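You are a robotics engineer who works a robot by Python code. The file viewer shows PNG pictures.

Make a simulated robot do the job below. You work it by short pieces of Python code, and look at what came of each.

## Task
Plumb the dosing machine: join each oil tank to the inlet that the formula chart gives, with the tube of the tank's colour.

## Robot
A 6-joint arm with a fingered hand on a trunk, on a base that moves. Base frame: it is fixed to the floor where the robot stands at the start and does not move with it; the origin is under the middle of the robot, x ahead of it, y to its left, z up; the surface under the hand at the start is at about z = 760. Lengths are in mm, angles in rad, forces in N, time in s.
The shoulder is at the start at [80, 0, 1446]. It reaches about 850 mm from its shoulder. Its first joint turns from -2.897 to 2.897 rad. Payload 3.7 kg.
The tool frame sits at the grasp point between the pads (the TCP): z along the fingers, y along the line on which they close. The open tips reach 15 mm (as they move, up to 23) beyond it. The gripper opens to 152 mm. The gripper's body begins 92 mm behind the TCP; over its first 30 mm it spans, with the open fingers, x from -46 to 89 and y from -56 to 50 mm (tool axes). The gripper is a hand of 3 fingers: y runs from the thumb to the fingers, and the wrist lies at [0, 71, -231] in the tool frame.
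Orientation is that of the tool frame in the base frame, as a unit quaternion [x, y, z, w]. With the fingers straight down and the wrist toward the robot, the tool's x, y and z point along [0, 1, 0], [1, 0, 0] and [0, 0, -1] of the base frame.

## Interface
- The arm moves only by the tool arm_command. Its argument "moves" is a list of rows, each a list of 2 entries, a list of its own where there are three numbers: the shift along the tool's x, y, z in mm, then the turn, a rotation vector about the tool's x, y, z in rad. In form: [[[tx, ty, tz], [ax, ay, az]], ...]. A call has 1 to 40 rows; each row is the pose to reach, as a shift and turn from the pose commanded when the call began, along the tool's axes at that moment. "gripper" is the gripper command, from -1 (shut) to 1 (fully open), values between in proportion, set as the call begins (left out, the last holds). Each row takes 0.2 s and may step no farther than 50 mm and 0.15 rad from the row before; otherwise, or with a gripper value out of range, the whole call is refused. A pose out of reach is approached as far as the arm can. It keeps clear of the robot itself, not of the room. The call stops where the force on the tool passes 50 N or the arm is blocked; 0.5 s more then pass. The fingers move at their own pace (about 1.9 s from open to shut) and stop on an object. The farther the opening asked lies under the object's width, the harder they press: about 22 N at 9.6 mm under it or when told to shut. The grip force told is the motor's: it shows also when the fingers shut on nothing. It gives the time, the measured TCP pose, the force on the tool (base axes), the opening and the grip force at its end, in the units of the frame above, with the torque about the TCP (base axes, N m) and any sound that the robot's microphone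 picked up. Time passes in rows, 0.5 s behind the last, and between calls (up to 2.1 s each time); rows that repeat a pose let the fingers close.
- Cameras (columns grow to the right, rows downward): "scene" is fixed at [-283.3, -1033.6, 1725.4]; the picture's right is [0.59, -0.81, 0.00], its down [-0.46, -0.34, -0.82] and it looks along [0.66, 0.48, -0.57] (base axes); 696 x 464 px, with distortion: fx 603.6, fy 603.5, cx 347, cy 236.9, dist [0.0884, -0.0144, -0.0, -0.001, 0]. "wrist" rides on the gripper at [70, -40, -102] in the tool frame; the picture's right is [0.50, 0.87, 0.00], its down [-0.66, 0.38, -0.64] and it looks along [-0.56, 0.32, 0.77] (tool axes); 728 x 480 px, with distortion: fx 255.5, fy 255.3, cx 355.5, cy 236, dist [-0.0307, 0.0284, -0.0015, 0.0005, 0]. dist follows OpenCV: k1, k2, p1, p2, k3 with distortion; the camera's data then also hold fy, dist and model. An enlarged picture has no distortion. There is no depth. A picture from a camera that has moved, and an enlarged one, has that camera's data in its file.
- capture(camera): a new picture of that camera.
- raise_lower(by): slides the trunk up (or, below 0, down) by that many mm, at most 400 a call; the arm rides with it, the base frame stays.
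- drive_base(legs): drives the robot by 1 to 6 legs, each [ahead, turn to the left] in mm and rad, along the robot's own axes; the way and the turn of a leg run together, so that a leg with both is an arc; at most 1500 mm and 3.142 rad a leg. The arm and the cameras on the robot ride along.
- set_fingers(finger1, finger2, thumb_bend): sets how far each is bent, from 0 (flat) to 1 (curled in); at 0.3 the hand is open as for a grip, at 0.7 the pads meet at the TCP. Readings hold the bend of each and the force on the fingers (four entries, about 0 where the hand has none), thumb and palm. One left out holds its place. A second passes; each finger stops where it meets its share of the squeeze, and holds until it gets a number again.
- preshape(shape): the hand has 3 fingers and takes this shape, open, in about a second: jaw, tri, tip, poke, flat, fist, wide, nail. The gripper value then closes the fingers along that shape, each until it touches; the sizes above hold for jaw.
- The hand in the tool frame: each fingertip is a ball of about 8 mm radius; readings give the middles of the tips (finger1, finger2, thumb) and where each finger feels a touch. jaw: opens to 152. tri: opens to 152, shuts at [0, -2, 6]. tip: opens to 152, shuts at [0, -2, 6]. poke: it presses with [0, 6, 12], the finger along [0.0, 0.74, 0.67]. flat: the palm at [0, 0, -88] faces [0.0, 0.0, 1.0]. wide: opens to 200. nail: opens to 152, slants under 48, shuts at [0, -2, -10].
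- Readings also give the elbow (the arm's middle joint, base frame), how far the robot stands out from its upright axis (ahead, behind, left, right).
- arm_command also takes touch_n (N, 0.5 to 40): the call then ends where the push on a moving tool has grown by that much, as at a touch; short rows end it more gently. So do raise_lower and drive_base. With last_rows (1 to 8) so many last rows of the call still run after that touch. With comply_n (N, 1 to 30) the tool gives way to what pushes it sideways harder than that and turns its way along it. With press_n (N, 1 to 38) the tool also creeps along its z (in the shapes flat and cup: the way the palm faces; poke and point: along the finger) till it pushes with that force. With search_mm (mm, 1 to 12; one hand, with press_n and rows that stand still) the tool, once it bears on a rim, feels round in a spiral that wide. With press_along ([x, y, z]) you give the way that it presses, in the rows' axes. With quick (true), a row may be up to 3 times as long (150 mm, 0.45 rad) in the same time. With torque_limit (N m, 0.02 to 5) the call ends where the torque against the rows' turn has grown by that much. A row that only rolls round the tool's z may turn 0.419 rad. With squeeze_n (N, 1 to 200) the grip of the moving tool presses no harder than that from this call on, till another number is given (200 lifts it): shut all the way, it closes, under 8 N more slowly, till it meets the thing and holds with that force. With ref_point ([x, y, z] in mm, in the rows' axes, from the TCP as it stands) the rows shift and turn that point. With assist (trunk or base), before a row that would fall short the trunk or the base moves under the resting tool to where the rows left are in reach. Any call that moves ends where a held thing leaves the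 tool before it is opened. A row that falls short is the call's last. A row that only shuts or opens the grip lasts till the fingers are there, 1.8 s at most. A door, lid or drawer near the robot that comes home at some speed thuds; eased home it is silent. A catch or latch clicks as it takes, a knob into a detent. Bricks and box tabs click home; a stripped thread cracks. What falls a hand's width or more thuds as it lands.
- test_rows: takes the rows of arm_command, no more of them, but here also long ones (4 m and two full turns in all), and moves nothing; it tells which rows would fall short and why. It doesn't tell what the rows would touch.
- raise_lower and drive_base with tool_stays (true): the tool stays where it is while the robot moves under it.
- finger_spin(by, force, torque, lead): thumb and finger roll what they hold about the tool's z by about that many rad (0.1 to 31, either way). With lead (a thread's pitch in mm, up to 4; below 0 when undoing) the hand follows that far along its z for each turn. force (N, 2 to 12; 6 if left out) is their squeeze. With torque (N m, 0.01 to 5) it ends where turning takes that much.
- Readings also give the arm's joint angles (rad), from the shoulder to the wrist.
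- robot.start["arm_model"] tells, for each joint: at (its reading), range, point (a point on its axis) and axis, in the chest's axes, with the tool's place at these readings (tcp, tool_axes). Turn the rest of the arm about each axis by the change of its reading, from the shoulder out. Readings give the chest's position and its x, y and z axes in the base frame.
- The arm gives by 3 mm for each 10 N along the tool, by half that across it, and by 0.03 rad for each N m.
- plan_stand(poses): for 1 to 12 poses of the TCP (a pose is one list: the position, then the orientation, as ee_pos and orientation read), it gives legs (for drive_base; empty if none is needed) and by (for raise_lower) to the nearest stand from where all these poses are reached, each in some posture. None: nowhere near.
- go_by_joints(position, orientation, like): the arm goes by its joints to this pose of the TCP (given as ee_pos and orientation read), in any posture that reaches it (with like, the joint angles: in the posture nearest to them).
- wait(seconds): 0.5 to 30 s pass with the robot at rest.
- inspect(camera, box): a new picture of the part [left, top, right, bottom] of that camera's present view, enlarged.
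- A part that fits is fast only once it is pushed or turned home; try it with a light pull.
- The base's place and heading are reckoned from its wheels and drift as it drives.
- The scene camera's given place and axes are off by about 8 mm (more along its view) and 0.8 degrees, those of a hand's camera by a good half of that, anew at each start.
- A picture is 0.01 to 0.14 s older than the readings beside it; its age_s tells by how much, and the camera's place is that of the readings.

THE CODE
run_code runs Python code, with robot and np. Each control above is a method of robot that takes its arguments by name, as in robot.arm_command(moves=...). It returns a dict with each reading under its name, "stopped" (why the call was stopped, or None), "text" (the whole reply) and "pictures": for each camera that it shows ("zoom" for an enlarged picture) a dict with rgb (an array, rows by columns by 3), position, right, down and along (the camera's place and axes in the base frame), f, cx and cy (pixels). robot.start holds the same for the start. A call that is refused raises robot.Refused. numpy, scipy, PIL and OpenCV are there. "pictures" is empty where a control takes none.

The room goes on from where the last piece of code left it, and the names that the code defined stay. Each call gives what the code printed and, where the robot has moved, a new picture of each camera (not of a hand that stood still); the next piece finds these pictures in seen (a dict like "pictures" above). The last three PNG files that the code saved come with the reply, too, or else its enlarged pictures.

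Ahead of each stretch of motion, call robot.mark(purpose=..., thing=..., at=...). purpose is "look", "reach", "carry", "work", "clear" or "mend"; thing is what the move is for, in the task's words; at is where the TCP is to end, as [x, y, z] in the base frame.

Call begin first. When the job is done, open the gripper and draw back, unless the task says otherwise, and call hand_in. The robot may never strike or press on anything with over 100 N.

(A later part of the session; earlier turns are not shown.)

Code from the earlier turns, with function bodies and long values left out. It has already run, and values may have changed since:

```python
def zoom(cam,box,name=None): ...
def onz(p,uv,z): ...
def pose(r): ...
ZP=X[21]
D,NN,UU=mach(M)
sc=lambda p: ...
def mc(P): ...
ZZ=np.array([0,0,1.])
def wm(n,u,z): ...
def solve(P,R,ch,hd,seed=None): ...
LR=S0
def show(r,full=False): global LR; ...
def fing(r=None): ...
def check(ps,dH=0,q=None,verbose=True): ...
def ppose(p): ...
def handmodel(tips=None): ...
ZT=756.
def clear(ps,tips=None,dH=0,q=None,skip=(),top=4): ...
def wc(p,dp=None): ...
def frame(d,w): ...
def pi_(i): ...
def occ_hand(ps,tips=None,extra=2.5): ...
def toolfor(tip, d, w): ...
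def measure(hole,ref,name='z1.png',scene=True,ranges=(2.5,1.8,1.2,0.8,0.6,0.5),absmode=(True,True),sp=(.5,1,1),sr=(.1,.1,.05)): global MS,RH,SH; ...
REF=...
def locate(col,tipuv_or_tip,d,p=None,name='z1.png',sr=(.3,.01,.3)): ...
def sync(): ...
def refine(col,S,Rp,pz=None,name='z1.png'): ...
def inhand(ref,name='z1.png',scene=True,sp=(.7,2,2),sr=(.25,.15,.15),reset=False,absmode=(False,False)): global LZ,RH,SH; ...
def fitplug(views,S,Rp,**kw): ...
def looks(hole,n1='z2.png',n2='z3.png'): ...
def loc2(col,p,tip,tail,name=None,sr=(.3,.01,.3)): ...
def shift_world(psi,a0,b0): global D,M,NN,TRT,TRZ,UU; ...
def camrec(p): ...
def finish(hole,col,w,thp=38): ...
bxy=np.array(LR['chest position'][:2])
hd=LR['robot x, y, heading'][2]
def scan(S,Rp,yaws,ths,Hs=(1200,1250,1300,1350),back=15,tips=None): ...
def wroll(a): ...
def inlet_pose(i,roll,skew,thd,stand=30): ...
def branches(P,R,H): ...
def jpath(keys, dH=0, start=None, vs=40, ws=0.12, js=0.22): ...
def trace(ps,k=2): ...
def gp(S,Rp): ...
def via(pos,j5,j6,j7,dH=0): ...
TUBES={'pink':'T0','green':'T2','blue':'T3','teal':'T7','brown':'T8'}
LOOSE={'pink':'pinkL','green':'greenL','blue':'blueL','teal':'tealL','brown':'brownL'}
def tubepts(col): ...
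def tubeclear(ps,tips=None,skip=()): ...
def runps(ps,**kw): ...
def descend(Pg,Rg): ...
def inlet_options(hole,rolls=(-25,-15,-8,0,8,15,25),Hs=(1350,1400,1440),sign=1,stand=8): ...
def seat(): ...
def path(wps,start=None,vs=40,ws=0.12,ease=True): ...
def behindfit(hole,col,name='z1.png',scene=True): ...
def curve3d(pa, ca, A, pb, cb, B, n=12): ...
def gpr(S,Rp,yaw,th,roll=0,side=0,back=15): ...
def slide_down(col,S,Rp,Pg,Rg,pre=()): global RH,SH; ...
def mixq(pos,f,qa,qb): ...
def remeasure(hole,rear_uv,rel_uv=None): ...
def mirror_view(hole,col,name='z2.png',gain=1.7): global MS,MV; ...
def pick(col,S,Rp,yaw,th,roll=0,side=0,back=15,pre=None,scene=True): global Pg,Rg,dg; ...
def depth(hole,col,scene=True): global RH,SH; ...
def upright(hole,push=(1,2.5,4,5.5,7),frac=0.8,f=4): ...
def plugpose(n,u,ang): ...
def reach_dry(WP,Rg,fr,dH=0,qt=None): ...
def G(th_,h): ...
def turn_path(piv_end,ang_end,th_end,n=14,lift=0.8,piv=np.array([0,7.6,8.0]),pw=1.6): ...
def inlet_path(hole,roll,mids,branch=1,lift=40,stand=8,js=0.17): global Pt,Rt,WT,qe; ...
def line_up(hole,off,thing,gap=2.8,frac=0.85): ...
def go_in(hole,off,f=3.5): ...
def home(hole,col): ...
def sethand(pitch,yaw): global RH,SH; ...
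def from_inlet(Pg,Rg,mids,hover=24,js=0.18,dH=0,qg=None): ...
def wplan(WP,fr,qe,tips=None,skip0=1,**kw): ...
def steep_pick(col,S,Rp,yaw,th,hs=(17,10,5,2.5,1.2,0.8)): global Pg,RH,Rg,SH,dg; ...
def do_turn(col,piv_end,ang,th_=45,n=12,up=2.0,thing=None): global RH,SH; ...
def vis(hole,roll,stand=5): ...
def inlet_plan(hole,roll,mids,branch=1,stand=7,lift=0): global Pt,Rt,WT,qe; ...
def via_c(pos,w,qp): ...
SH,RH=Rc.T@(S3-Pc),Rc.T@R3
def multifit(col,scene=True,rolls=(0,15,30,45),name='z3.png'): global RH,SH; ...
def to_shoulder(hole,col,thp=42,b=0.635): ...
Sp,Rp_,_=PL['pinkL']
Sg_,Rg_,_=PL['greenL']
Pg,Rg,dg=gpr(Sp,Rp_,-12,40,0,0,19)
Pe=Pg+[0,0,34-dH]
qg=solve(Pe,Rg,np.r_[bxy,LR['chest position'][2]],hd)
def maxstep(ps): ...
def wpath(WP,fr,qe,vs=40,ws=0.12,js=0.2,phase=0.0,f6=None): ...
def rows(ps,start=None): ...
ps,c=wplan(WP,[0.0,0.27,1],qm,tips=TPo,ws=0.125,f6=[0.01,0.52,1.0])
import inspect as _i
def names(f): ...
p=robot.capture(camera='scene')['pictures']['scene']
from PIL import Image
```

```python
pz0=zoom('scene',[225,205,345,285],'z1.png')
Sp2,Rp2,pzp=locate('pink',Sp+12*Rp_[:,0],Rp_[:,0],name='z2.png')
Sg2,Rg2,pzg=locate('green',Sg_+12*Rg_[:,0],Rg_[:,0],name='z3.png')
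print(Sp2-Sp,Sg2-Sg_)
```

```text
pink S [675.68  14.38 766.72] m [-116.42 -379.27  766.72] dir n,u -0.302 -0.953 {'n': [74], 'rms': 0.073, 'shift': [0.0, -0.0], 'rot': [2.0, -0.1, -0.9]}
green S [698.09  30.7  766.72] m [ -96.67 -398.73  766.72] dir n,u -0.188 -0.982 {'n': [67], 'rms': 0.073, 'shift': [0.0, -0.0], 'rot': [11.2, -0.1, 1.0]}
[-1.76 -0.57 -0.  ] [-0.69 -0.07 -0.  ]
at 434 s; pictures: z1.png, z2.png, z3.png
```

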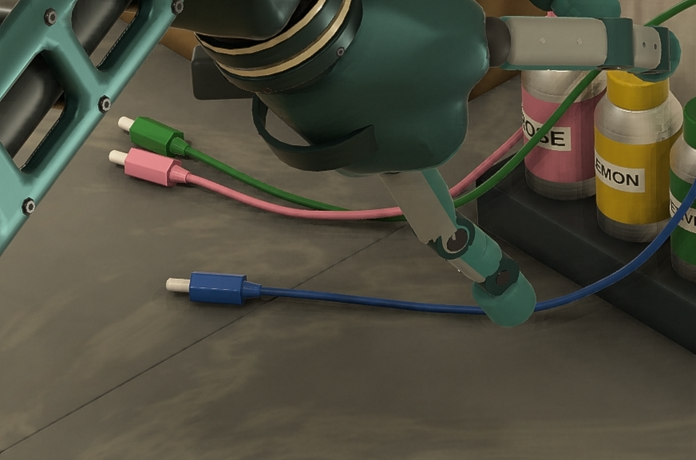

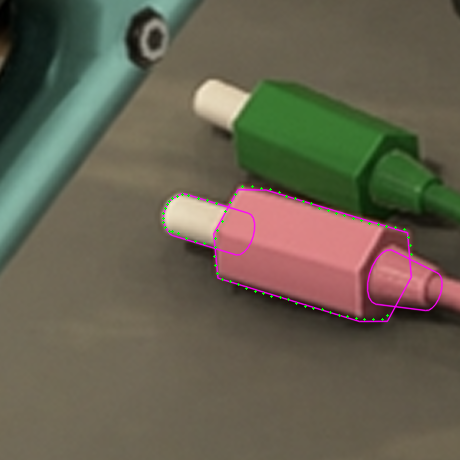

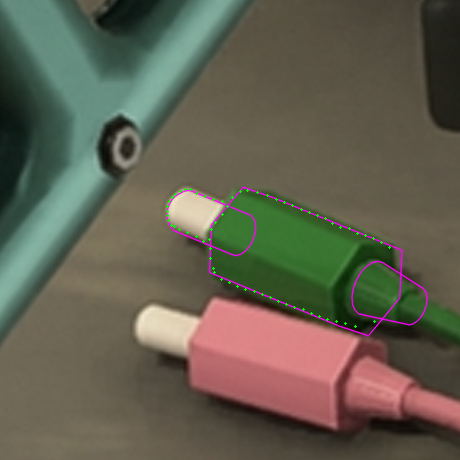

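```python
Sp,Rp_=Sp2,Rp2;Sg_,Rg_=Sg2,Rg2
dp=Rp_[:,0]*[1,1,0];dp/=np.linalg.norm(dp);lp=np.cross(dp,ZZ);lp*=np.sign(lp@NN)
c0=sc(pz0)
for uv,z in [((190,152),6.3),((215,164),5.5),((240,175),4.5),((270,188),3.5),((300,199),2.5),((330,207),2)]:
    X=onz(c0,uv,ZT+z);print('green',round(-(X-Sp)@dp,1),round((X-Sp)@lp,1))
for uv,z in [((190,178),6.3),((215,188),5.5),((240,198),5),((270,208),5),((300,214),5)]:
    X=onz(c0,uv,ZT+z);print('pink',round(-(X-Sp)@dp,1),round((X-Sp)@lp,1))
print('green rear', -(Sg_-30*Rg_[:,0]-Sp)@dp,(Sg_-30*Rg_[:,0]-Sp)@lp)
Pg,Rg,dg=gpr(Sp,Rp_,-12,40,0,0,18)
print(Rg[:,0]@lp)
tips=np.array(LR['fingertips'])
for t_ in tips[:2]:
    X=Pg+Rg@t_;print('tip',round(-(X-Sp)@dp,1),round((X-Sp)@lp,1),round(X[2]-ZT,1))
pre_=[-21*dp-7.3*lp+[0,0,30],-21*dp-7.3*lp+[0,0,1],-14*dp-2.5*lp+[0,0,1],-7*dp+[0,0,1],np.array([0,0,1.])]
for H in (1190,1205,1220,1235):
    q=solve(Pg,Rg,np.r_[bxy,H],hd)
    if q is None: print(H,None);continue
    print(H,q);pp=[(Pg+p,Rg) for p in pre_];check(pp,dH=H-LR['chest position'][2],q=q);clear(pp,dH=H-LR['chest position'][2],q=q,skip=[(f+str(i),'bench') for f in('f1','f2') for i in range(7)])
```

```text
green 20.6 19.8
green 36.6 17.5
green 51.8 16.1
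green 70.0 14.4
green 87.1 14.2
green 103.1 15.5
pink 33.0 1.2
pink 47.9 0.3
pink 62.8 -0.8
pink 80.2 -1.4
pink 95.8 0.7
green rear 17.208547099748436 21.16679244297512
0.9781476007338057
tip 23.3 15.7 8.9
tip 17.4 -17.9 8.9
1190 [-0.32  0.68  0.    0.88  1.39 -1.33  1.61]
rows 5 ok True margin 0.60 maxstep 0.18 min|j6| 1.33 elbow z 939 end [-0.32  0.69  0.    0.87  1.39 -1.33  1.61]
  clear [('f12', 'block', np.float64(20.4), 3), ('f11', 'block', np.float64(23.3), 3), ('f13', 'block', np.float64(27.7), 3), ('f10', 'block', np.float64(30.3), 4)]
1205 [-0.32  0.7   0.    0.8   1.41 -1.32  1.54]
rows 5 ok True margin 0.62 maxstep 0.20 min|j6| 1.32 elbow z 955 end [-0.32  0.7   0.    0.79  1.41 -1.32  1.53]
  clear [('f12', 'block', np.float64(20.4), 3), ('f11', 'block', np.float64(23.3), 3), ('f13', 'block', np.float64(27.7), 3), ('f10', 'block', np.float64(30.3), 4)]
1220 [-0.32  0.72  0.    0.7   1.43 -1.31  1.46]
rows 5 ok True margin 0.63 maxstep 0.24 min|j6| 1.31 elbow z 971 end [-0.32  0.73  0.    0.69  1.43 -1.31  1.45]
  clear [('f12', 'block', np.float64(20.4), 3), ('f11', 'block', np.float64(23.3), 3), ('f13', 'block', np.float64(27.7), 3), ('f10', 'block', np.float64(30.3), 4)]
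1235 [-0.32  0.76  0.    0.56  1.46 -1.3   1.35]
rows 5 ok True margin 0.51 maxstep 0.30 min|j6| 1.30 elbow z 988 end [-0.32  0.77  0.    0.55  1.46 -1.3   1.35]
  clear [('f12', 'block', np.float64(20.4), 3), ('f11', 'block', np.float64(23.3), 3), ('f13', 'block', np.float64(27.7), 3), ('f10', 'block', np.float64(30.3), 4)]
at 434 s; pictures: none, as the robot has not moved
```

```python
sync();Hc=LR['chest position'][2];Hn=1205;drop=Hc-Hn
off0=-20*dp-7.2*lp
Pe=Pg+off0+[0,0,34+drop]
qg=solve(Pe,Rg,np.r_[bxy,Hc],hd);print(qg,mc(Pe)-[0,0,ZT])
qs_=[q for q in branches(Pe,Rg,Hc) if q[5]<0][0];print(qs_)
ps,c=wplan([wm(-135,-200,ZT+250),Pe],[0.5,1],qs_)
print(maxstep(ps))
```

```text
[-0.28  0.64  0.    1.03  1.37 -1.39  1.71] [-112.22 -342.02  274.83]
[-0.28  0.64  0.    1.03  1.37 -1.39  1.71]
phase 0 rows 21 j6 near 0 [-1.39 -1.39] margin 0.56 every row is in reach
[[-113, -66, 215], [-116, -82, 219], [-119, -99, 224], [-122, -115, 229], [-125, -132, 233], [-127, -148, 238], [-130, -164, 242], [-132, -180, 246], [-134, -196, 249], [-136, -211, 252], [-137, -226, 256], [-136, -241, 258], [-135, -256, 261], [-132, -270, 264], [-130, -283, 266], [-127, -296, 268], [-123, -307, 270], [-120, -318, 272], [-117, -327, 273], [-114, -336, 274], [-112, -342, 275], [-112, -342, 275]]
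  clear [('th6', 'bench', np.float64(118.7), 0), ('f16', 'plugT2', np.float64(119.4), 0), ('f26', 'plugT3', np.float64(120.8), 0), ('f26', 'plugT2', np.float64(123.4), 0)]
(0.11658718849296634, np.float64(17.633361310275248))
at 434 s; pictures: scene, wrist
```

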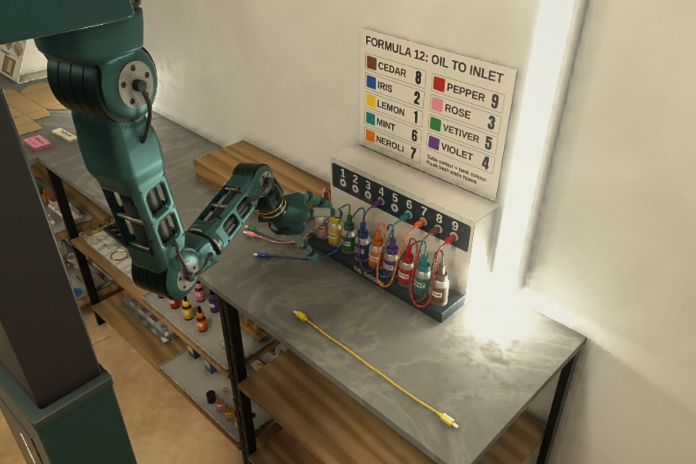

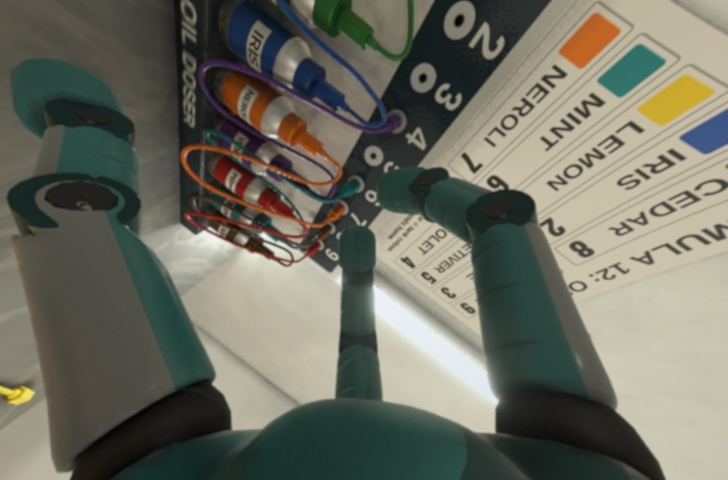

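```python
print(LOOSE.keys(),TUBES)
pp=[(Pg+off0+[0,0,z],Rg) for z in (200,150,100,60,30,0)]+[(Pg,Rg)]
tubeclear(pp)
for nm,c_,rad in handmodel(): 
    if not nm.startswith('f'): print(nm,(mc(Pg+off0+Rg@c_)-[0,0,ZT]).round(),rad)
```

```text
dict_keys(['pink', 'green', 'blue']) {'pink': 'T0', 'green': 'T2', 'blue': 'T3', 'teal': 'T7', 'brown': 'T8', 'red': 'T6', 'violet': 'T5', 'orange': 'T4'}
  tubes [(-4, 'green', 'f15', 6), (-3, 'pink', 'f11', 5), (12, 'blue', 'wrist', 5)]
th0 [-110. -316.  113.] 10.5
th1 [-112. -342.  110.] 10.5
th2 [-115. -367.  106.] 10.5
th3 [-116. -384.  102.] 10.5
th4 [-118. -402.   98.] 10.5
th5 [-119. -411.   96.] 10.5
th6 [-120. -421.   93.] 8
body [-105. -265.  112.] 52
cam [ -33. -313.  133.] 20
wrist [ -92. -140.  152.] 55
at 434 s; pictures: none, as the robot has not moved
```

```python
robot.mark(purpose='reach',thing='pink tube free plug',at=Pg.tolist())
runps(ps)
dz=(Pg[2]+34)-LR['ee_pos'][2]
show(robot.raise_lower(by=round(dz)));fing()
S2,R2=refine('pink',Sp,Rp_,pzp,name='z1.png')
S2g,R2g=refine('green',Sg_,Rg_,pzg,name='z2.png')
w_=zoom('wrist',[300,110,480,290],'z3.png')
```

```text
t 438.7 stop None pos [675.5, -21.9, 1034.8] F [-0.7, -0.6, -0.7] T [0.01, 0.03, 0.01] H 1425.6 q [-0.288, 0.654, 0.0, 1.016, 1.374, -1.395, 1.71]
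t 441.8 stop None pos [674.2, -22.2, 815.6] F [-0.5, 0.7, -0.1] T [-0.03, -0.03, 0.02] H 1205.5 q [-0.288, 0.654, 0.0, 1.018, 1.372, -1.395, 1.707]
  bend [0.64, 0.64, 0.27] ff [0.0, 0.0, 0.0, 0.0, 0.1, 0.0] tips [[16.8, 9.7, 6.7], [-17.3, 10.6, 5.9], [0.5, -107.6, -5.1]] w 103.5 gf 0.0
refined by [ 0.15 -2.53  0.01] {'n': [57], 'rms': 0.064, 'shift': [-0.0, -0.0], 'rot': [-1.5, -0.0, 0.9]}
refined by [ 0.62 -2.22 -0.05] {'n': [72], 'rms': 0.073, 'shift': [-0.0, 0.0], 'rot': [-9.6, 0.1, -2.4]}
at 442 s; pictures: scene, wrist, z1.png, z2.png, z3.png
```

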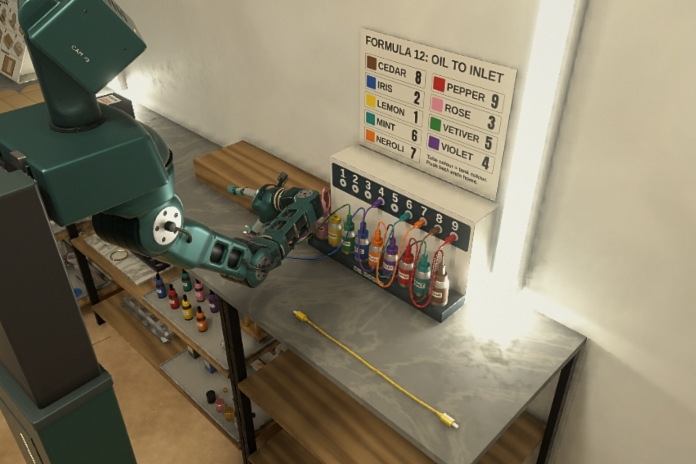

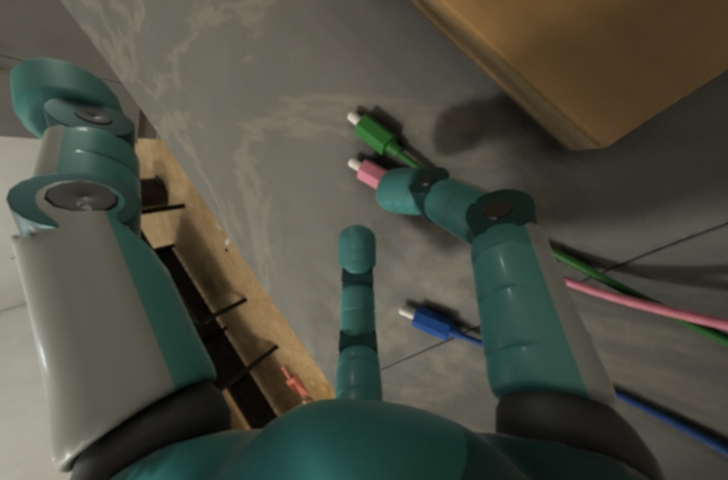

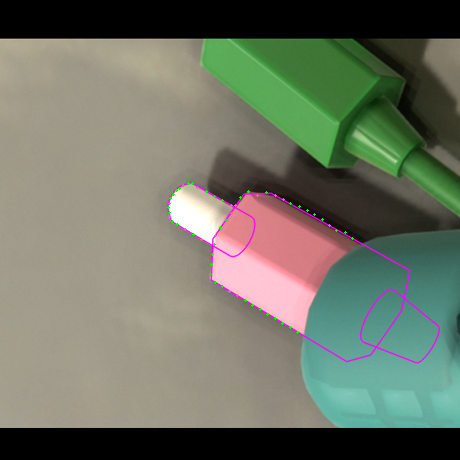

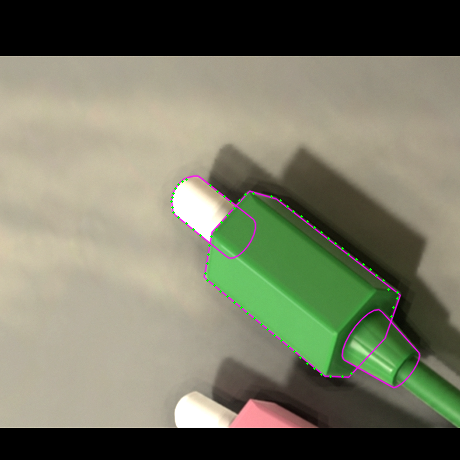

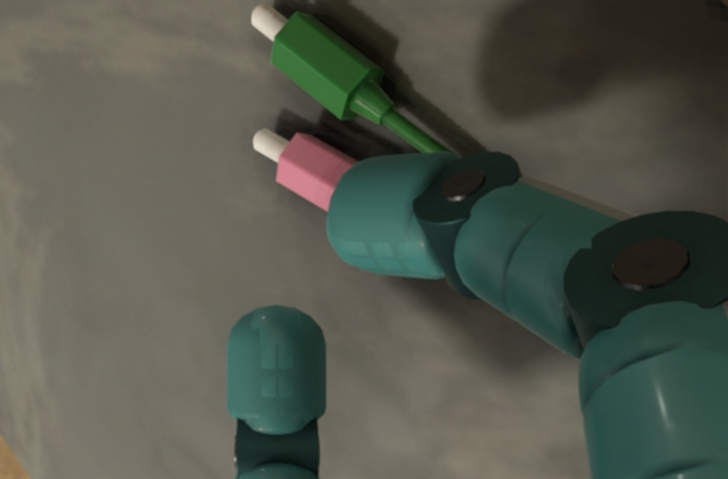

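```python
dp=R2[:,0]*[1,1,0];dp/=np.linalg.norm(dp);lp=np.cross(dp,ZZ);lp*=np.sign(lp@NN)
cw_=wc(w_)
for uv,z in [((385,118),6.3),((415,137),5.8),((440,152),5.3)]:
    X=onz(cw_,uv,ZT+z);print('green',round(-(X-S2)@dp,1),round((X-S2)@lp,1))
for b in (0,30,38):
    X=S2g-b*R2g[:,0];print('green axis',b,round(-(X-S2)@dp,1),round((X-S2)@lp,1))
Pg,Rg,dg=gpr(S2,R2,-12,40,0,0,18)
for nm,c_,rad in handmodel():
    if nm in('f13','f14','f15','f16','f24','f25','f26'):
        X=Pg+Rg@c_;print(nm,round(-(X-S2)@dp,1),round((X-S2)@lp,1),round(X[2]-ZT,1),rad)
```

```text
green 19.0 19.1
green 27.6 18.4
green 34.4 17.9
green axis 0 -12.4 25.4
green axis 30 17.1 20.2
green axis 38 25.0 18.8
f13 55.0 28.9 25.1 10.5
f14 41.4 25.6 15.4 10.5
f15 32.4 20.7 12.2 10.5
f16 23.3 15.7 8.9 8
f24 29.2 -34.1 15.6 10.5
f25 23.1 -26.1 12.4 10.5
f26 17.0 -18.1 9.2 8
at 442 s; pictures: none, as the robot has not moved
```

```python
sync()
off0=-18*dp-6.8*lp
W=[(Pg+off0+[0,0,12],Rg),(Pg+off0+[0,0,1.0],Rg)]
ps=path(W,vs=9,ease=False)+[(Pg+p,Rg) for p in (-16*dp-3.5*lp+[0,0,0.2],-13*dp-0.5*lp,-9*dp+0.8*lp,-4.5*dp+0.8*lp,0.8*lp)]
ok,q=check(ps);assert ok;trace(ps,1)
show(robot.arm_command(moves=rows(ps),touch_n=3));fing();print(np.array(LR['ee_pos'])-Pg)
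w_=zoom('wrist',[300,130,460,280],'z3.png')
```

```text
rows 9 ok True margin 0.61 maxstep 0.05 min|j6| 1.34 elbow z 957 end [-0.32  0.73  0.    0.74  1.42 -1.34  1.5 ]
[[-112, -342, 47], [-112, -342, 39], [-111, -342, 30], [-111, -342, 21], [-109, -345, 20], [-107, -348, 20], [-107, -353, 20], [-108, -357, 20], [-110, -361, 20], [-110, -361, 20]]
t 444.8 stop stopped in row 9: the force on the tool changed by as much as was asked; the commanded pose now lies on the row's line, as far along as the tool got pos [680.4, -13.1, 780.7] F [0.2, 1.2, 3.0] T [0.0, 0.01, 0.01] H 1205.5 q [-0.302, 0.735, 0.0, 0.719, 1.424, -1.353, 1.492]
  > touch: [-, [-12.5, 13.4, 16.5], -]
  bend [0.64, 0.64, 0.27] ff [0.1, 1.9, 0.0, 0.0, 0.1, 0.0] tips [[16.8, 9.7, 6.7], [-17.3, 10.6, 5.9], [0.5, -107.6, -5.1]] w 103.2 gf 1.4
[ 1.7  -8.42  0.45]
at 445 s; pictures: scene, wrist, z3.png
```

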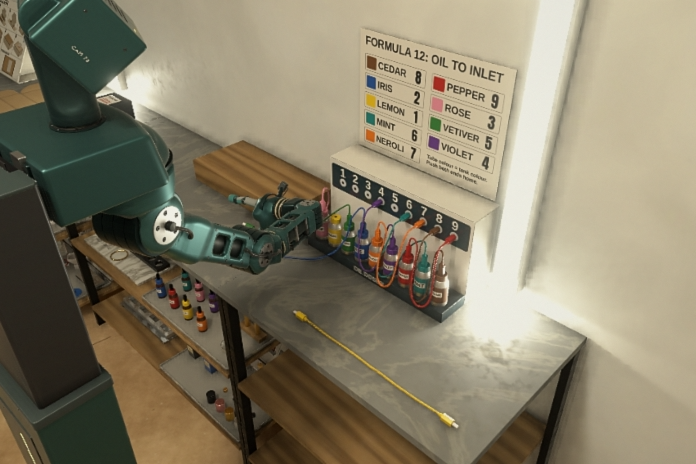

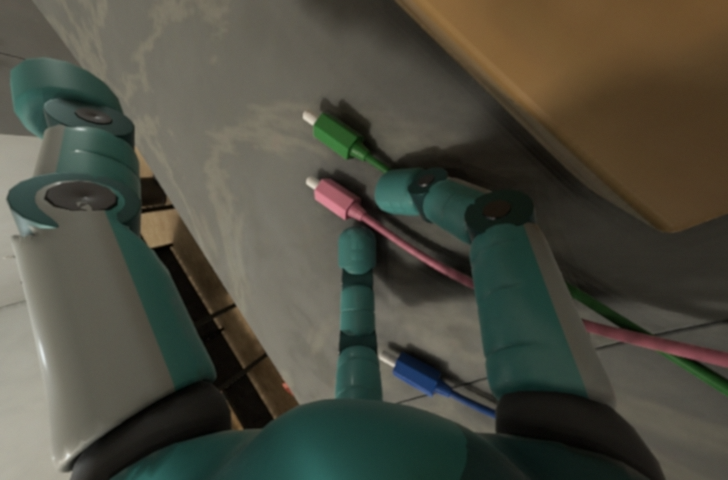

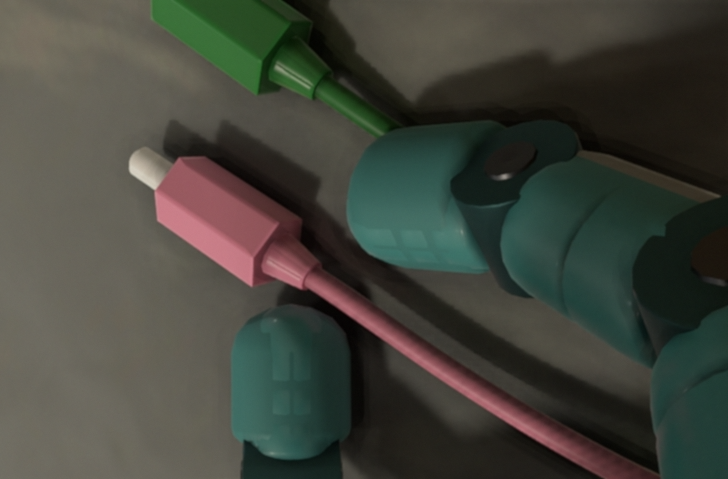

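```python
Pc,Rc=ppose(w_);cw_=wc(w_)
a=onz(cw_,(137,160),ZP);b=onz(cw_,(315,277),ZP);d_=(a-b)/np.linalg.norm(a-b);print(mc(a),d_@NN,d_@UU)
S3,R3=refine('pink',a-12*d_,frame(d_,ZZ),None,name='z1.png')
print(mc(S3),R3[:,0]@NN,'moved',(S3-S2)@dp,(S3-S2)@lp)
b=onz(cw_,(320,87),ZP);a=onz(cw_,(200,10),ZP);d_=(a-b)/np.linalg.norm(a-b)
S3g,R3g=refine('green',b+38*d_,frame(d_,ZZ),None,name='z2.png')
print(mc(S3g),R3g[:,0]@NN,'moved',(S3g-S2g)@dp,(S3g-S2g)@lp)
for b in (0,30,38):
    X=S3g-b*R3g[:,0];print('green axis',b,round(-(X-S3)@dp,1),round((X-S3)@lp,1))
for t_ in LR['fingertips'][:2]:
    X=Pc+Rc@np.array(t_);print('tip',round(-(X-S3)@dp,1),round((X-S3)@lp,1),round(X[2]-ZT,1))
```

```text
[-125.55 -394.91  766.51] -0.3364614384878861 -0.9416972445593449
refined by [0.12 0.11 0.05] {'n': [74], 'rms': 0.075, 'shift': [0.0, -0.0], 'rot': [0.8, 0.1, -0.9]}
[-121.41 -383.74  766.56] -0.3215000258826829 moved 8.335328125454701 -3.0264842482251004
refined by [ 2.35 -4.48  0.13] {'n': [61], 'rms': 0.083, 'shift': [0.0, -0.0], 'rot': [-0.1, -0.3, -2.5]}
[ -94.55 -406.5   766.65] -0.23369078916599814 moved 8.989969821667367 4.262394754929164
green axis 0 -13.0 32.7
green axis 30 16.8 30.1
green axis 38 24.8 29.4
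tip 41.8 19.5 8.4
tip 35.8 -14.1 8.6
at 445 s; pictures: z1.png, z2.png
```

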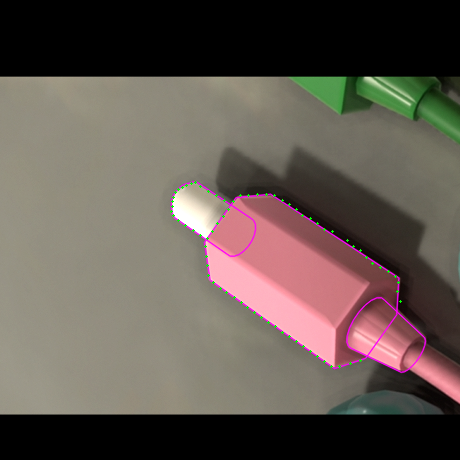

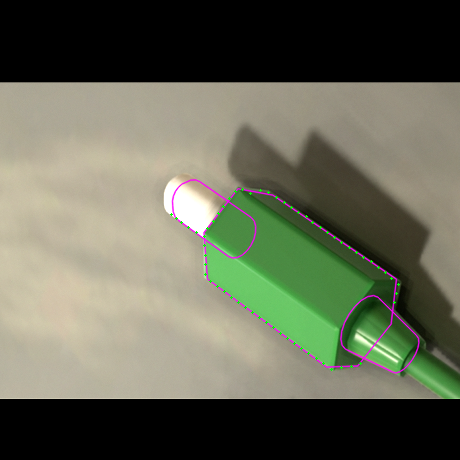

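```python
dp=R3[:,0]*[1,1,0];dp/=np.linalg.norm(dp)
robot.mark(purpose='reach',thing='pink tube free plug',at=gpr(S3,R3,-11,40,0,0,16)[0].tolist())
pick('pink',S3,R3,-11,40,0,0,16,pre=[-16*dp+[0,0,3.0],-5*dp+[0,0,4]],scene=False)
```

```text
rows 8 ok True margin 0.64 maxstep 0.03 min|j6| 1.34 elbow z 974 end [-0.33  0.74  0.    0.69  1.42 -1.34  1.47]
t 447.0 stop stopped in row 7: the force on the tool changed by as much as was asked; the commanded pose now lies on the row's line, as far along as the tool got pos [673.9, 7.4, 781.5] F [0.1, -0.2, 1.2] T [-0.03, 0.04, -0.04] H 1205.5 q [-0.344, 0.73, 0.0, 0.74, 1.41, -1.333, 1.504]
  > touch: [[12.8, 12.6, 16.3], [-14.1, 13.8, 16.3], -]
  z over plan 1.4 [0.3, 1.0, 0.0, 0.0, 0.0, 0.0]
between fingers: mid [0.36 7.82 9.44] dir [-0.24 -0.74  0.62] {'n': [64], 'rms': 0.084, 'shift': [0.0, -0.0], 'rot': [-3.4, 0.2, 2.6]}
t 448.2 stop None pos [675.1, 7.1, 782.4] F [1.2, -0.4, 4.3] T [0.0, 0.03, -0.03] H 1205.5 q [-0.344, 0.731, 0.0, 0.742, 1.41, -1.333, 1.506]
  > touch: [[4.2, 7.7, 8.7], [-10.0, 10.6, 13.1], -]
  bend [0.69, 0.64, 0.27] ff [5.4, 9.3, 0.0, 0.1, 0.0, 0.1] tips [[8.0, 4.6, 6.7], [-14.5, 9.3, 9.2], [0.5, -107.6, -5.1]] w 97.5 gf 7.4
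t 449.1 stop None pos [674.6, 7.0, 781.9] F [-0.3, -0.5, 2.9] T [-0.01, -0.01, -0.01] H 1205.5 q [-0.344, 0.73, 0.0, 0.74, 1.41, -1.333, 1.506]
  > touch: [[4.1, 7.5, 8.8], [-9.1, 8.3, 11.1], -]
  bend [0.69, 0.65, 0.27] ff [9.4, 9.2, 0.0, 0.0, 0.0, 0.0] tips [[7.4, 4.9, 6.4], [-13.6, 8.4, 8.2], [0.5, -107.6, -5.1]] w 97.2 gf 9.6
inhand mid [-1.91  6.59 12.72] tip [ -7.19 -13.72  29.7 ] pitch 39.9 yaw -11.3 {'n': [44], 'rms': 0.08, 'shift': [-0.0, 0.0], 'rot': [-3.9, 0.1, -2.4]}
pinch 18.2 behind the shoulder, 4.1 off the axis
at 449 s; pictures: scene, wrist, z2.png, z3.png
```

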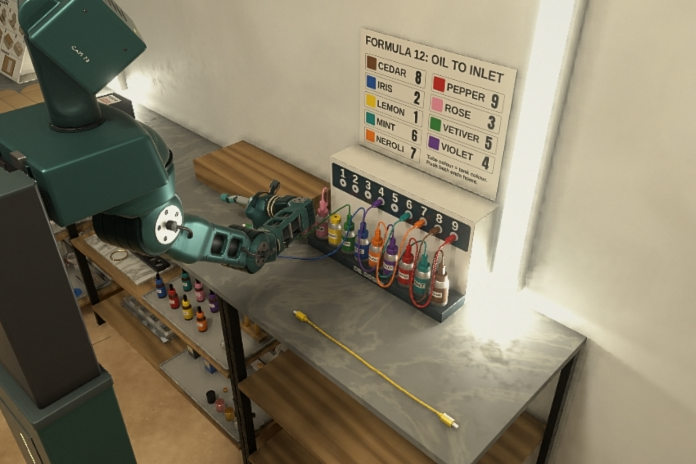

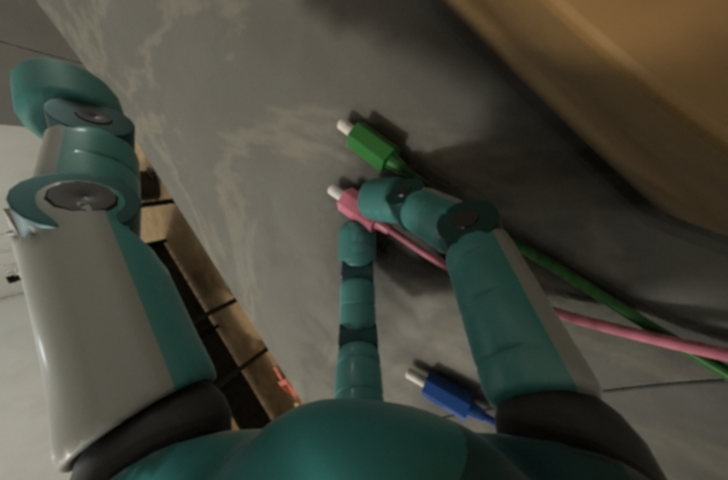

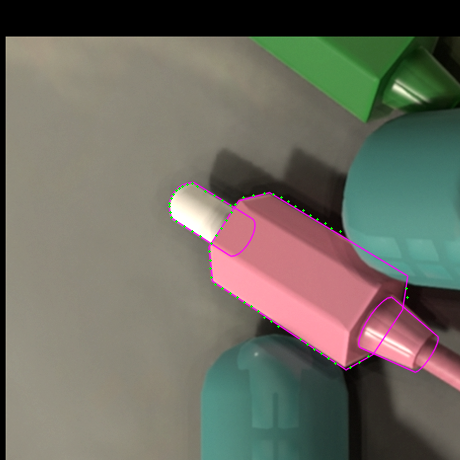

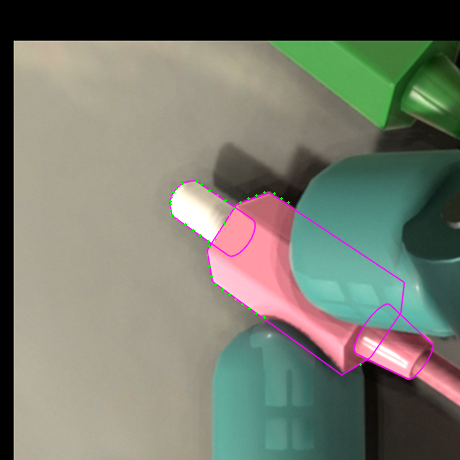

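```python
Pc,Rc=pose(LR);S=Pc+Rc@SH;Rw=Rc@RH
for t_ in LR['fingertips'][:2]:
    X=Pc+Rc@np.array(t_);print('tip in plug frame',Rw.T@(X-S),'h',X[2]-ZT)
print('plug h',S[2]-ZT,Rw[:,0],Rw[:,2])
for t_ in ([4.1,7.5,8.8],[-9.1,8.3,11.1]): print('touch',Rw.T@(Pc+Rc@np.array(t_)-S))
w_=zoom('wrist',[325,165,415,255],'z3.png')
```

```text
tip in plug frame [-19.53  -9.2    4.93] h 14.42825614494052
tip in plug frame [-16.92  11.96   3.68] h 10.745313787012037
plug h 8.417219071887075 [-0.18  0.98 -0.  ] [-0.11 -0.02  0.99]
touch [-19.33  -5.51   1.82]
touch [-15.9    7.45   0.99]
at 449 s; pictures: z3.png
```

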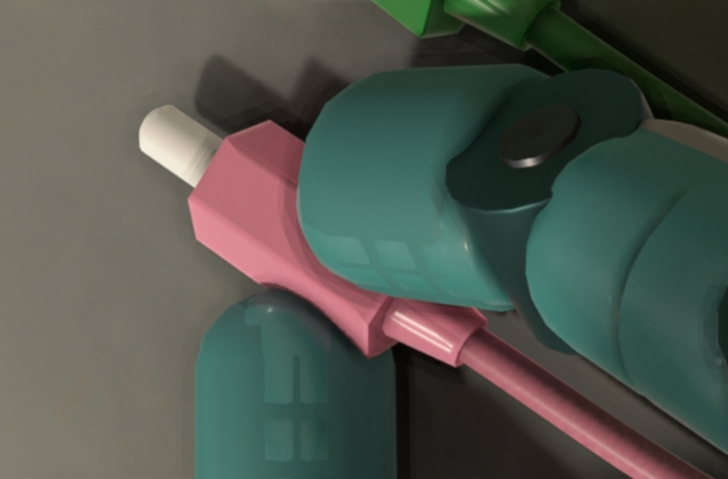

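```python
robot.mark(purpose='mend',thing='pink tube free plug',at=(Pc-2*Rc[:,0]-[0,0,2]).tolist())
show(robot.set_fingers(finger1=0.66,finger2=0.655));fing()
LZ=zoom('wrist',[315,150,445,270]);Pc,Rc=ppose(LZ)
S4,R4,inf=fitplug([(LZ,wc(LZ))],np.r_[S[:2],ZP],R3,sp=(3,3,.4),sr=(.1,.02,.1),occ=occ_hand((Pc,Rc),extra=0.5),ref=REF['pink'],name='z2.png')
SH,RH=Rc.T@(S4-Pc),Rc.T@R4;print('mid',SH-15*RH[:,0],'dir',RH[:,0],pi_(inf))
for t_ in LR['fingertips'][:2]:
    X=Pc+Rc@np.array(t_);print('tip in plug frame',R4.T@(X-S4),'h',X[2]-ZT)
```

```text
t 450.4 stop None pos [674.4, 7.0, 779.6] F [0.3, -0.6, 1.1] T [0.02, 0.02, -0.01] H 1205.5 q [-0.344, 0.73, 0.0, 0.738, 1.41, -1.333, 1.504]
  > touch: [[7.8, 11.1, 8.1], [-6.2, 9.4, 10.1], -]
  bend [0.66, 0.66, 0.27] ff [1.5, 1.6, 0.1, 0.0, 0.0, 0.1] tips [[14.2, 8.4, 5.6], [-14.0, 8.4, 6.4], [0.5, -107.6, -5.1]] w 101.6 gf 1.8
mid [ 1.1   5.32 12.86] dir [-0.18 -0.76  0.63] {'n': [60], 'rms': 0.111, 'shift': [0.0, -0.0], 'rot': [-2.3, -0.2, -0.4]}
tip in plug frame [-24.29 -11.66   3.38] h 10.501277590066934
tip in plug frame [-18.59  15.97   3.37] h 9.7724410959961
at 450 s; pictures: scene, wrist, z2.png
```

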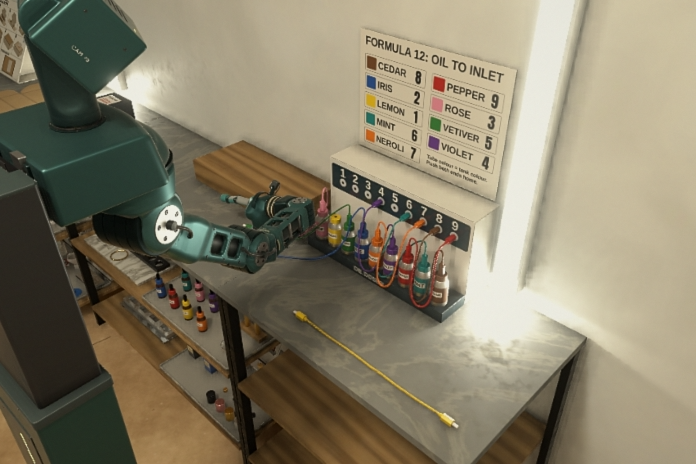

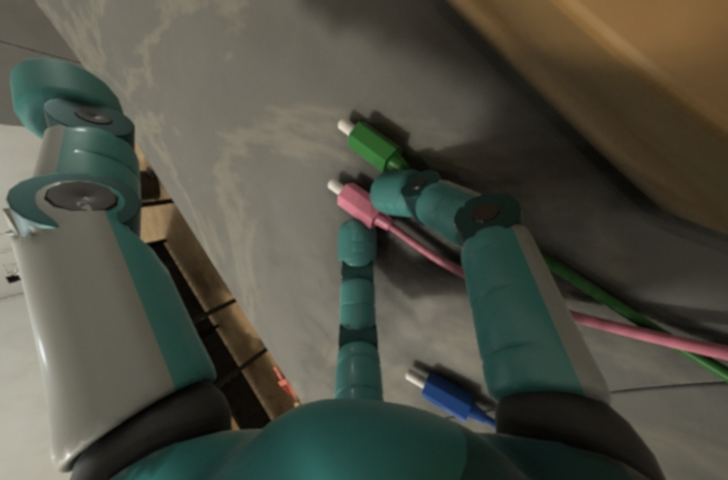

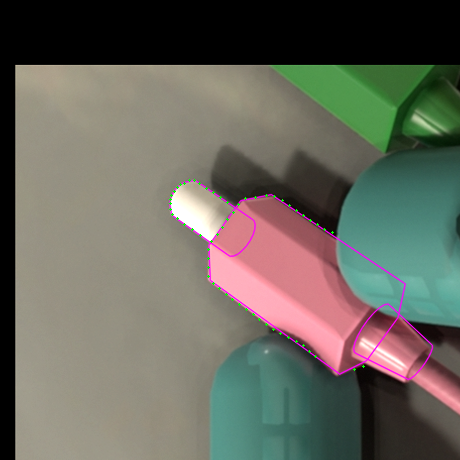

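```python
show(robot.set_fingers(finger1=0.8,finger2=0.8));fing()
inhand(REF['pink'],name='z3.png',scene=False);seat()
```

```text
t 451.4 stop None pos [674.6, 6.9, 780.0] F [0.1, -0.4, 1.7] T [0.01, 0.0, 0.05] H 1205.5 q [-0.344, 0.73, 0.0, 0.74, 1.41, -1.333, 1.504]
  > touch: [[7.0, 9.5, 8.5], [-6.2, 7.3, 9.3], -]
  bend [0.66, 0.67, 0.27] ff [8.1, 7.7, 0.1, 0.0, 0.0, 0.1] tips [[11.6, 7.5, 7.3], [-12.4, 7.3, 6.5], [0.5, -107.6, -5.1]] w 100.3 gf 8.4
inhand mid [ 0.48  4.63 13.46] tip [ -3.52 -15.92  30.51] pitch 39.7 yaw -8.5 {'n': [52], 'rms': 0.089, 'shift': [-0.0, 0.0], 'rot': [-0.3, 0.2, -2.1]}
pinch 21.1 behind the shoulder, 3.3 off the axis
at 451 s; pictures: scene, wrist, z3.png
```

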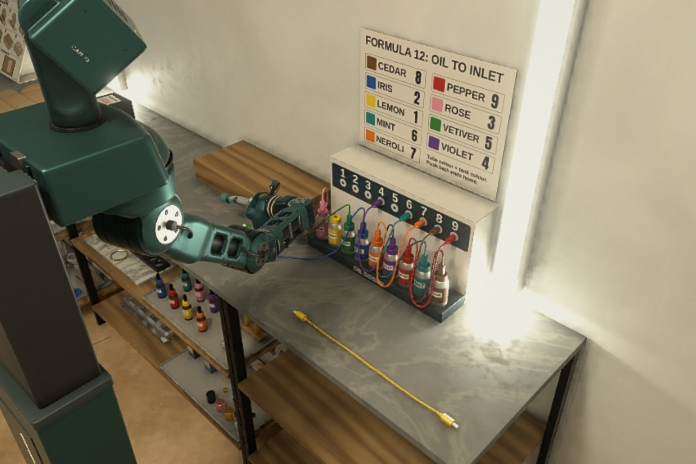

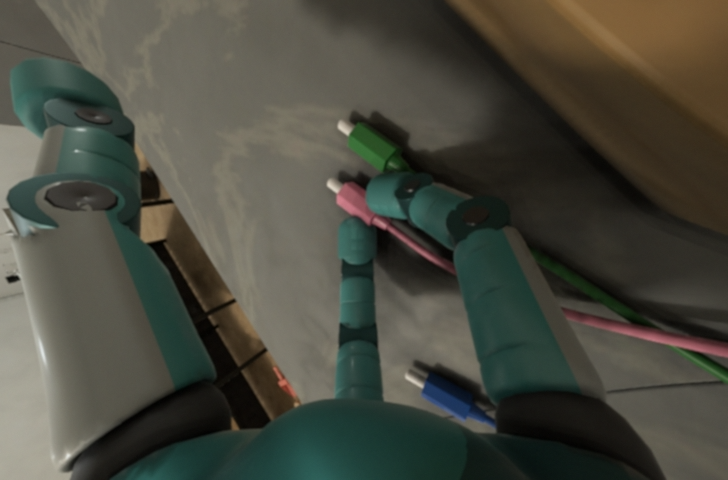

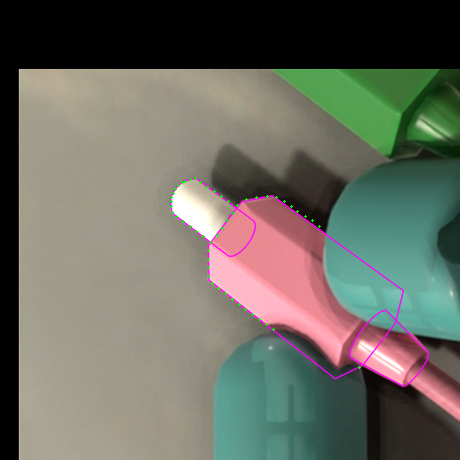

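```python
inlet_options('I2',rolls=(-20,-15,-10,-5,0,8),Hs=(1380,1400,1420,1440),sign=1)
for r in (-20,-15,-10,-5,0,8): print(r,vis('I2',r))
```

```text
1380 -20 m0.31 [-0.41  0.39  0.    1.26  1.87  0.65  0.94] thumb over top 15 n 99
1380 -15 m0.33 [-0.38  0.37  0.    1.31  1.96  0.63  0.93] thumb over top 16 n 99
1380 -10 m0.34 [-0.35  0.36  0.    1.35  2.05  0.62  0.92] thumb over top 17 n 99
1380 -5 m0.36 [-0.33  0.34  0.    1.39  2.14  0.6   0.92] thumb over top 17 n 99
1380 0 m0.38 [-0.3   0.33  0.    1.42  2.22  0.58  0.92] thumb over top 16 n 99
1380 8 m0.41 [-0.25  0.31  0.    1.46  2.36  0.55  0.92] thumb over top 14 n 99
1400 -20 m0.33 [-0.41  0.39  0.    1.17  1.76  0.63  1.07] thumb over top 15 n 99
1400 -15 m0.35 [-0.38  0.38  0.    1.22  1.85  0.61  1.06] thumb over top 16 n 99
1400 -10 m0.37 [-0.35  0.36  0.    1.27  1.94  0.59  1.05] thumb over top 17 n 99
1400 -5 m0.40 [-0.33  0.34  0.    1.31  2.03  0.56  1.04] thumb over top 17 n 99
1400 0 m0.42 [-0.3   0.33  0.    1.35  2.12  0.54  1.03] thumb over top 16 n 99
1400 8 m0.46 [-0.25  0.31  0.    1.39  2.27  0.5   1.03] thumb over top 14 n 99
1420 -20 m0.34 [-0.41  0.41  0.    1.07  1.65  0.62  1.21] thumb over top 15 n 99
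1420 -15 m0.37 [-0.38  0.39  0.    1.13  1.74  0.59  1.2 ] thumb over top 16 n 99
1420 -10 m0.40 [-0.35  0.37  0.    1.18  1.82  0.56  1.19] thumb over top 17 n 99
1420 -5 m0.43 [-0.33  0.35  0.    1.23  1.91  0.53  1.18] thumb over top 17 n 99
1420 0 m0.46 [-0.3   0.33  0.    1.26  2.    0.5   1.17] thumb over top 16 n 99
1420 8 m0.50 [-0.25  0.31  0.    1.31  2.15  0.46  1.16] thumb over top 14 n 99
1440 -20 m0.34 [-0.41  0.43  0.    0.95  1.51  0.62  1.38] thumb over top 15 n 99
1440 -15 m0.38 [-0.38  0.4   0.    1.02  1.6   0.58  1.36] thumb over top 16 n 99
1440 -10 m0.42 [-0.35  0.38  0.    1.08  1.69  0.54  1.35] thumb over top 17 n 99
1440 -5 m0.45 [-0.33  0.36  0.    1.13  1.77  0.51  1.34] thumb over top 17 n 99
1440 0 m0.49 [-0.3   0.35  0.    1.17  1.86  0.47  1.34] thumb over top 16 n 99
1440 8 m0.54 [-0.25  0.32  0.    1.22  2.    0.42  1.33] thumb over top 14 n 99
-20 [(10.1, 'f16'), (10.4, 'f15')]
-15 [(10.3, 'f16'), (10.5, 'f15')]
-10 [(10.5, 'f16'), (10.8, 'f15')]
-5 [(10.8, 'f16'), (11.4, 'f15')]
0 [(11.3, 'f16'), (12.0, 'f15')]
8 [(12.1, 'f16'), (13.4, 'f15')]
at 451 s; pictures: none, as the robot has not moved
```

```python
Pt,Rt=toolfor(D['I2']-7*NN,NN,wroll(-5))
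robot.mark(purpose='carry',thing='pink tube free plug to inlet 3',at=Pt.tolist())
show(robot.raise_lower(by=195));fing()
inhand(REF['pink'],name='z3.png',scene=False);seat()
ps,c=inlet_plan('I2',-5,[(-125,-255,220,0.4),(-80,-140,225,0.76)],branch=1,stand=7)
print(maxstep(ps))
```

```text
t 454.3 stop None pos [675.5, 7.6, 974.0] F [0.0, -0.6, -0.2] T [0.03, -0.03, -0.01] H 1400.8 q [-0.344, 0.733, 0.0, 0.726, 1.412, -1.333, 1.496]
  > touch: [[7.1, 8.3, 9.3], [-7.1, 8.9, 9.9], -]
  bend [0.66, 0.67, 0.27] ff [6.9, 7.0, 0.1, 0.0, 0.0, 0.0] tips [[11.6, 7.5, 7.3], [-12.4, 7.3, 6.5], [0.5, -107.6, -5.1]] w 100.3 gf 6.6
inhand mid [-0.27  4.98 15.  ] tip [ -3.79 -16.14  31.45] pitch 37.9 yaw -7.5 {'n': [53], 'rms': 0.054, 'shift': [-0.0, 0.0], 'rot': [1.6, -1.7, -1.0]}
pinch 21.8 behind the shoulder, 4.9 off the axis
phase 0 rows 20 j6 near 0 [-0.1   0.03  0.15] margin 0.39 every row is in reach
[[-118, -366, 215], [-121, -356, 215], [-124, -343, 216], [-127, -329, 217], [-128, -313, 217], [-128, -296, 218], [-128, -278, 219], [-126, -259, 220], [-122, -239, 221], [-116, -218, 222], [-108, -197, 223], [-99, -176, 224], [-88, -155, 225], [-76, -133, 225], [-56, -111, 223], [-32, -94, 220], [-8, -90, 210], [5, -90, 200], [14, -90, 193], [21, -90, 190], [21, -90, 190]]
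  clear [('f15', 'plugI3', np.float64(17.0), 19), ('th6', 'mach', np.float64(17.5), 19), ('th5', 'mach', np.float64(17.8), 19), ('f16', 'plugI3', np.float64(19.7), 19)]
press pose rows 5 ok True margin 0.45 maxstep 0.06 min|j6| 0.33 elbow z 1085 end [-0.25  0.34  0.    1.28  2.17  0.33  0.9 ]
  clear [('f14', 'plugI3', np.float64(4.8), 1), ('f15', 'plugI3', np.float64(7.3), 1), ('th5', 'mach', np.float64(15.6), 0), ('f13', 'plugI3', np.float64(15.8), 1)]
(0.11712703201920746, np.float64(30.20407033126911))
at 454 s; pictures: scene, wrist, z3.png
```

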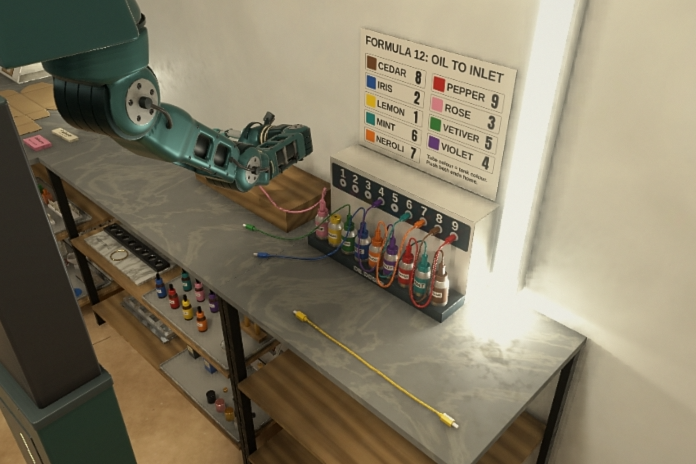

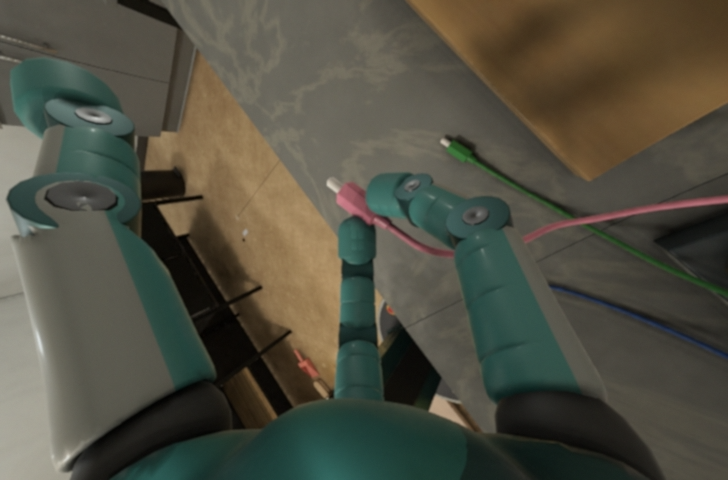

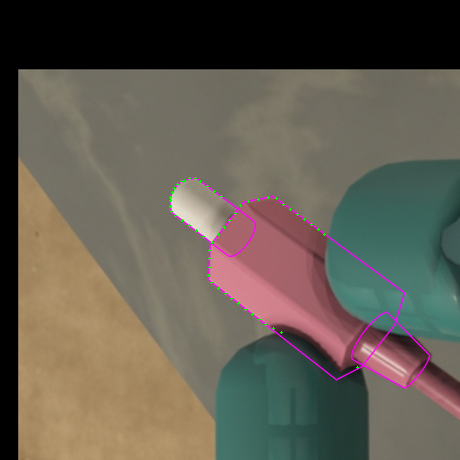

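```python
runps(ps);fing()
off=measure('I2',REF['pink'])
```

```text
t 458.7 stop None pos [770.2, -290.9, 950.1] F [0.1, -0.6, -0.5] T [-0.02, 0.01, -0.02] H 1400.8 q [-0.318, 0.36, 0.0, 1.316, 2.133, 0.562, 0.944]
  > touch: [[6.9, 8.2, 9.0], [-6.3, 8.0, 8.7], -]
  bend [0.67, 0.68, 0.27] ff [5.9, 5.9, 0.0, 0.0, 0.1, 0.0] tips [[11.6, 7.5, 7.3], [-11.1, 5.8, 6.8], [0.5, -107.6, -5.1]] w 99.7 gf 5.5
inhand tip [ -2.97 -16.16  32.53] pitch 37.4 yaw -5.7 {'n': [53, 38], 'rms': 0.045, 'shift': [-0.0, 0.0, 0.68, 1.53], 'rot': [2.8, -0.6, -1.7]} hole w 0.66 r 3.52 s 0.72 r 3.43
  hole-tip (n,u,z) wrist+pose [ 5.03  2.61 -0.85]
  hole-tip (n,u,z) two views  [ 5.03  2.49 -1.11] skew [0.1, 0.1] [0.2, 0.2]
  plug dir (n,u,z) [1.   0.03 0.01] pose [ 769.65 -289.74  951.08] [770.2, -290.9, 950.1]
at 459 s; pictures: scene, wrist, z1.png
```

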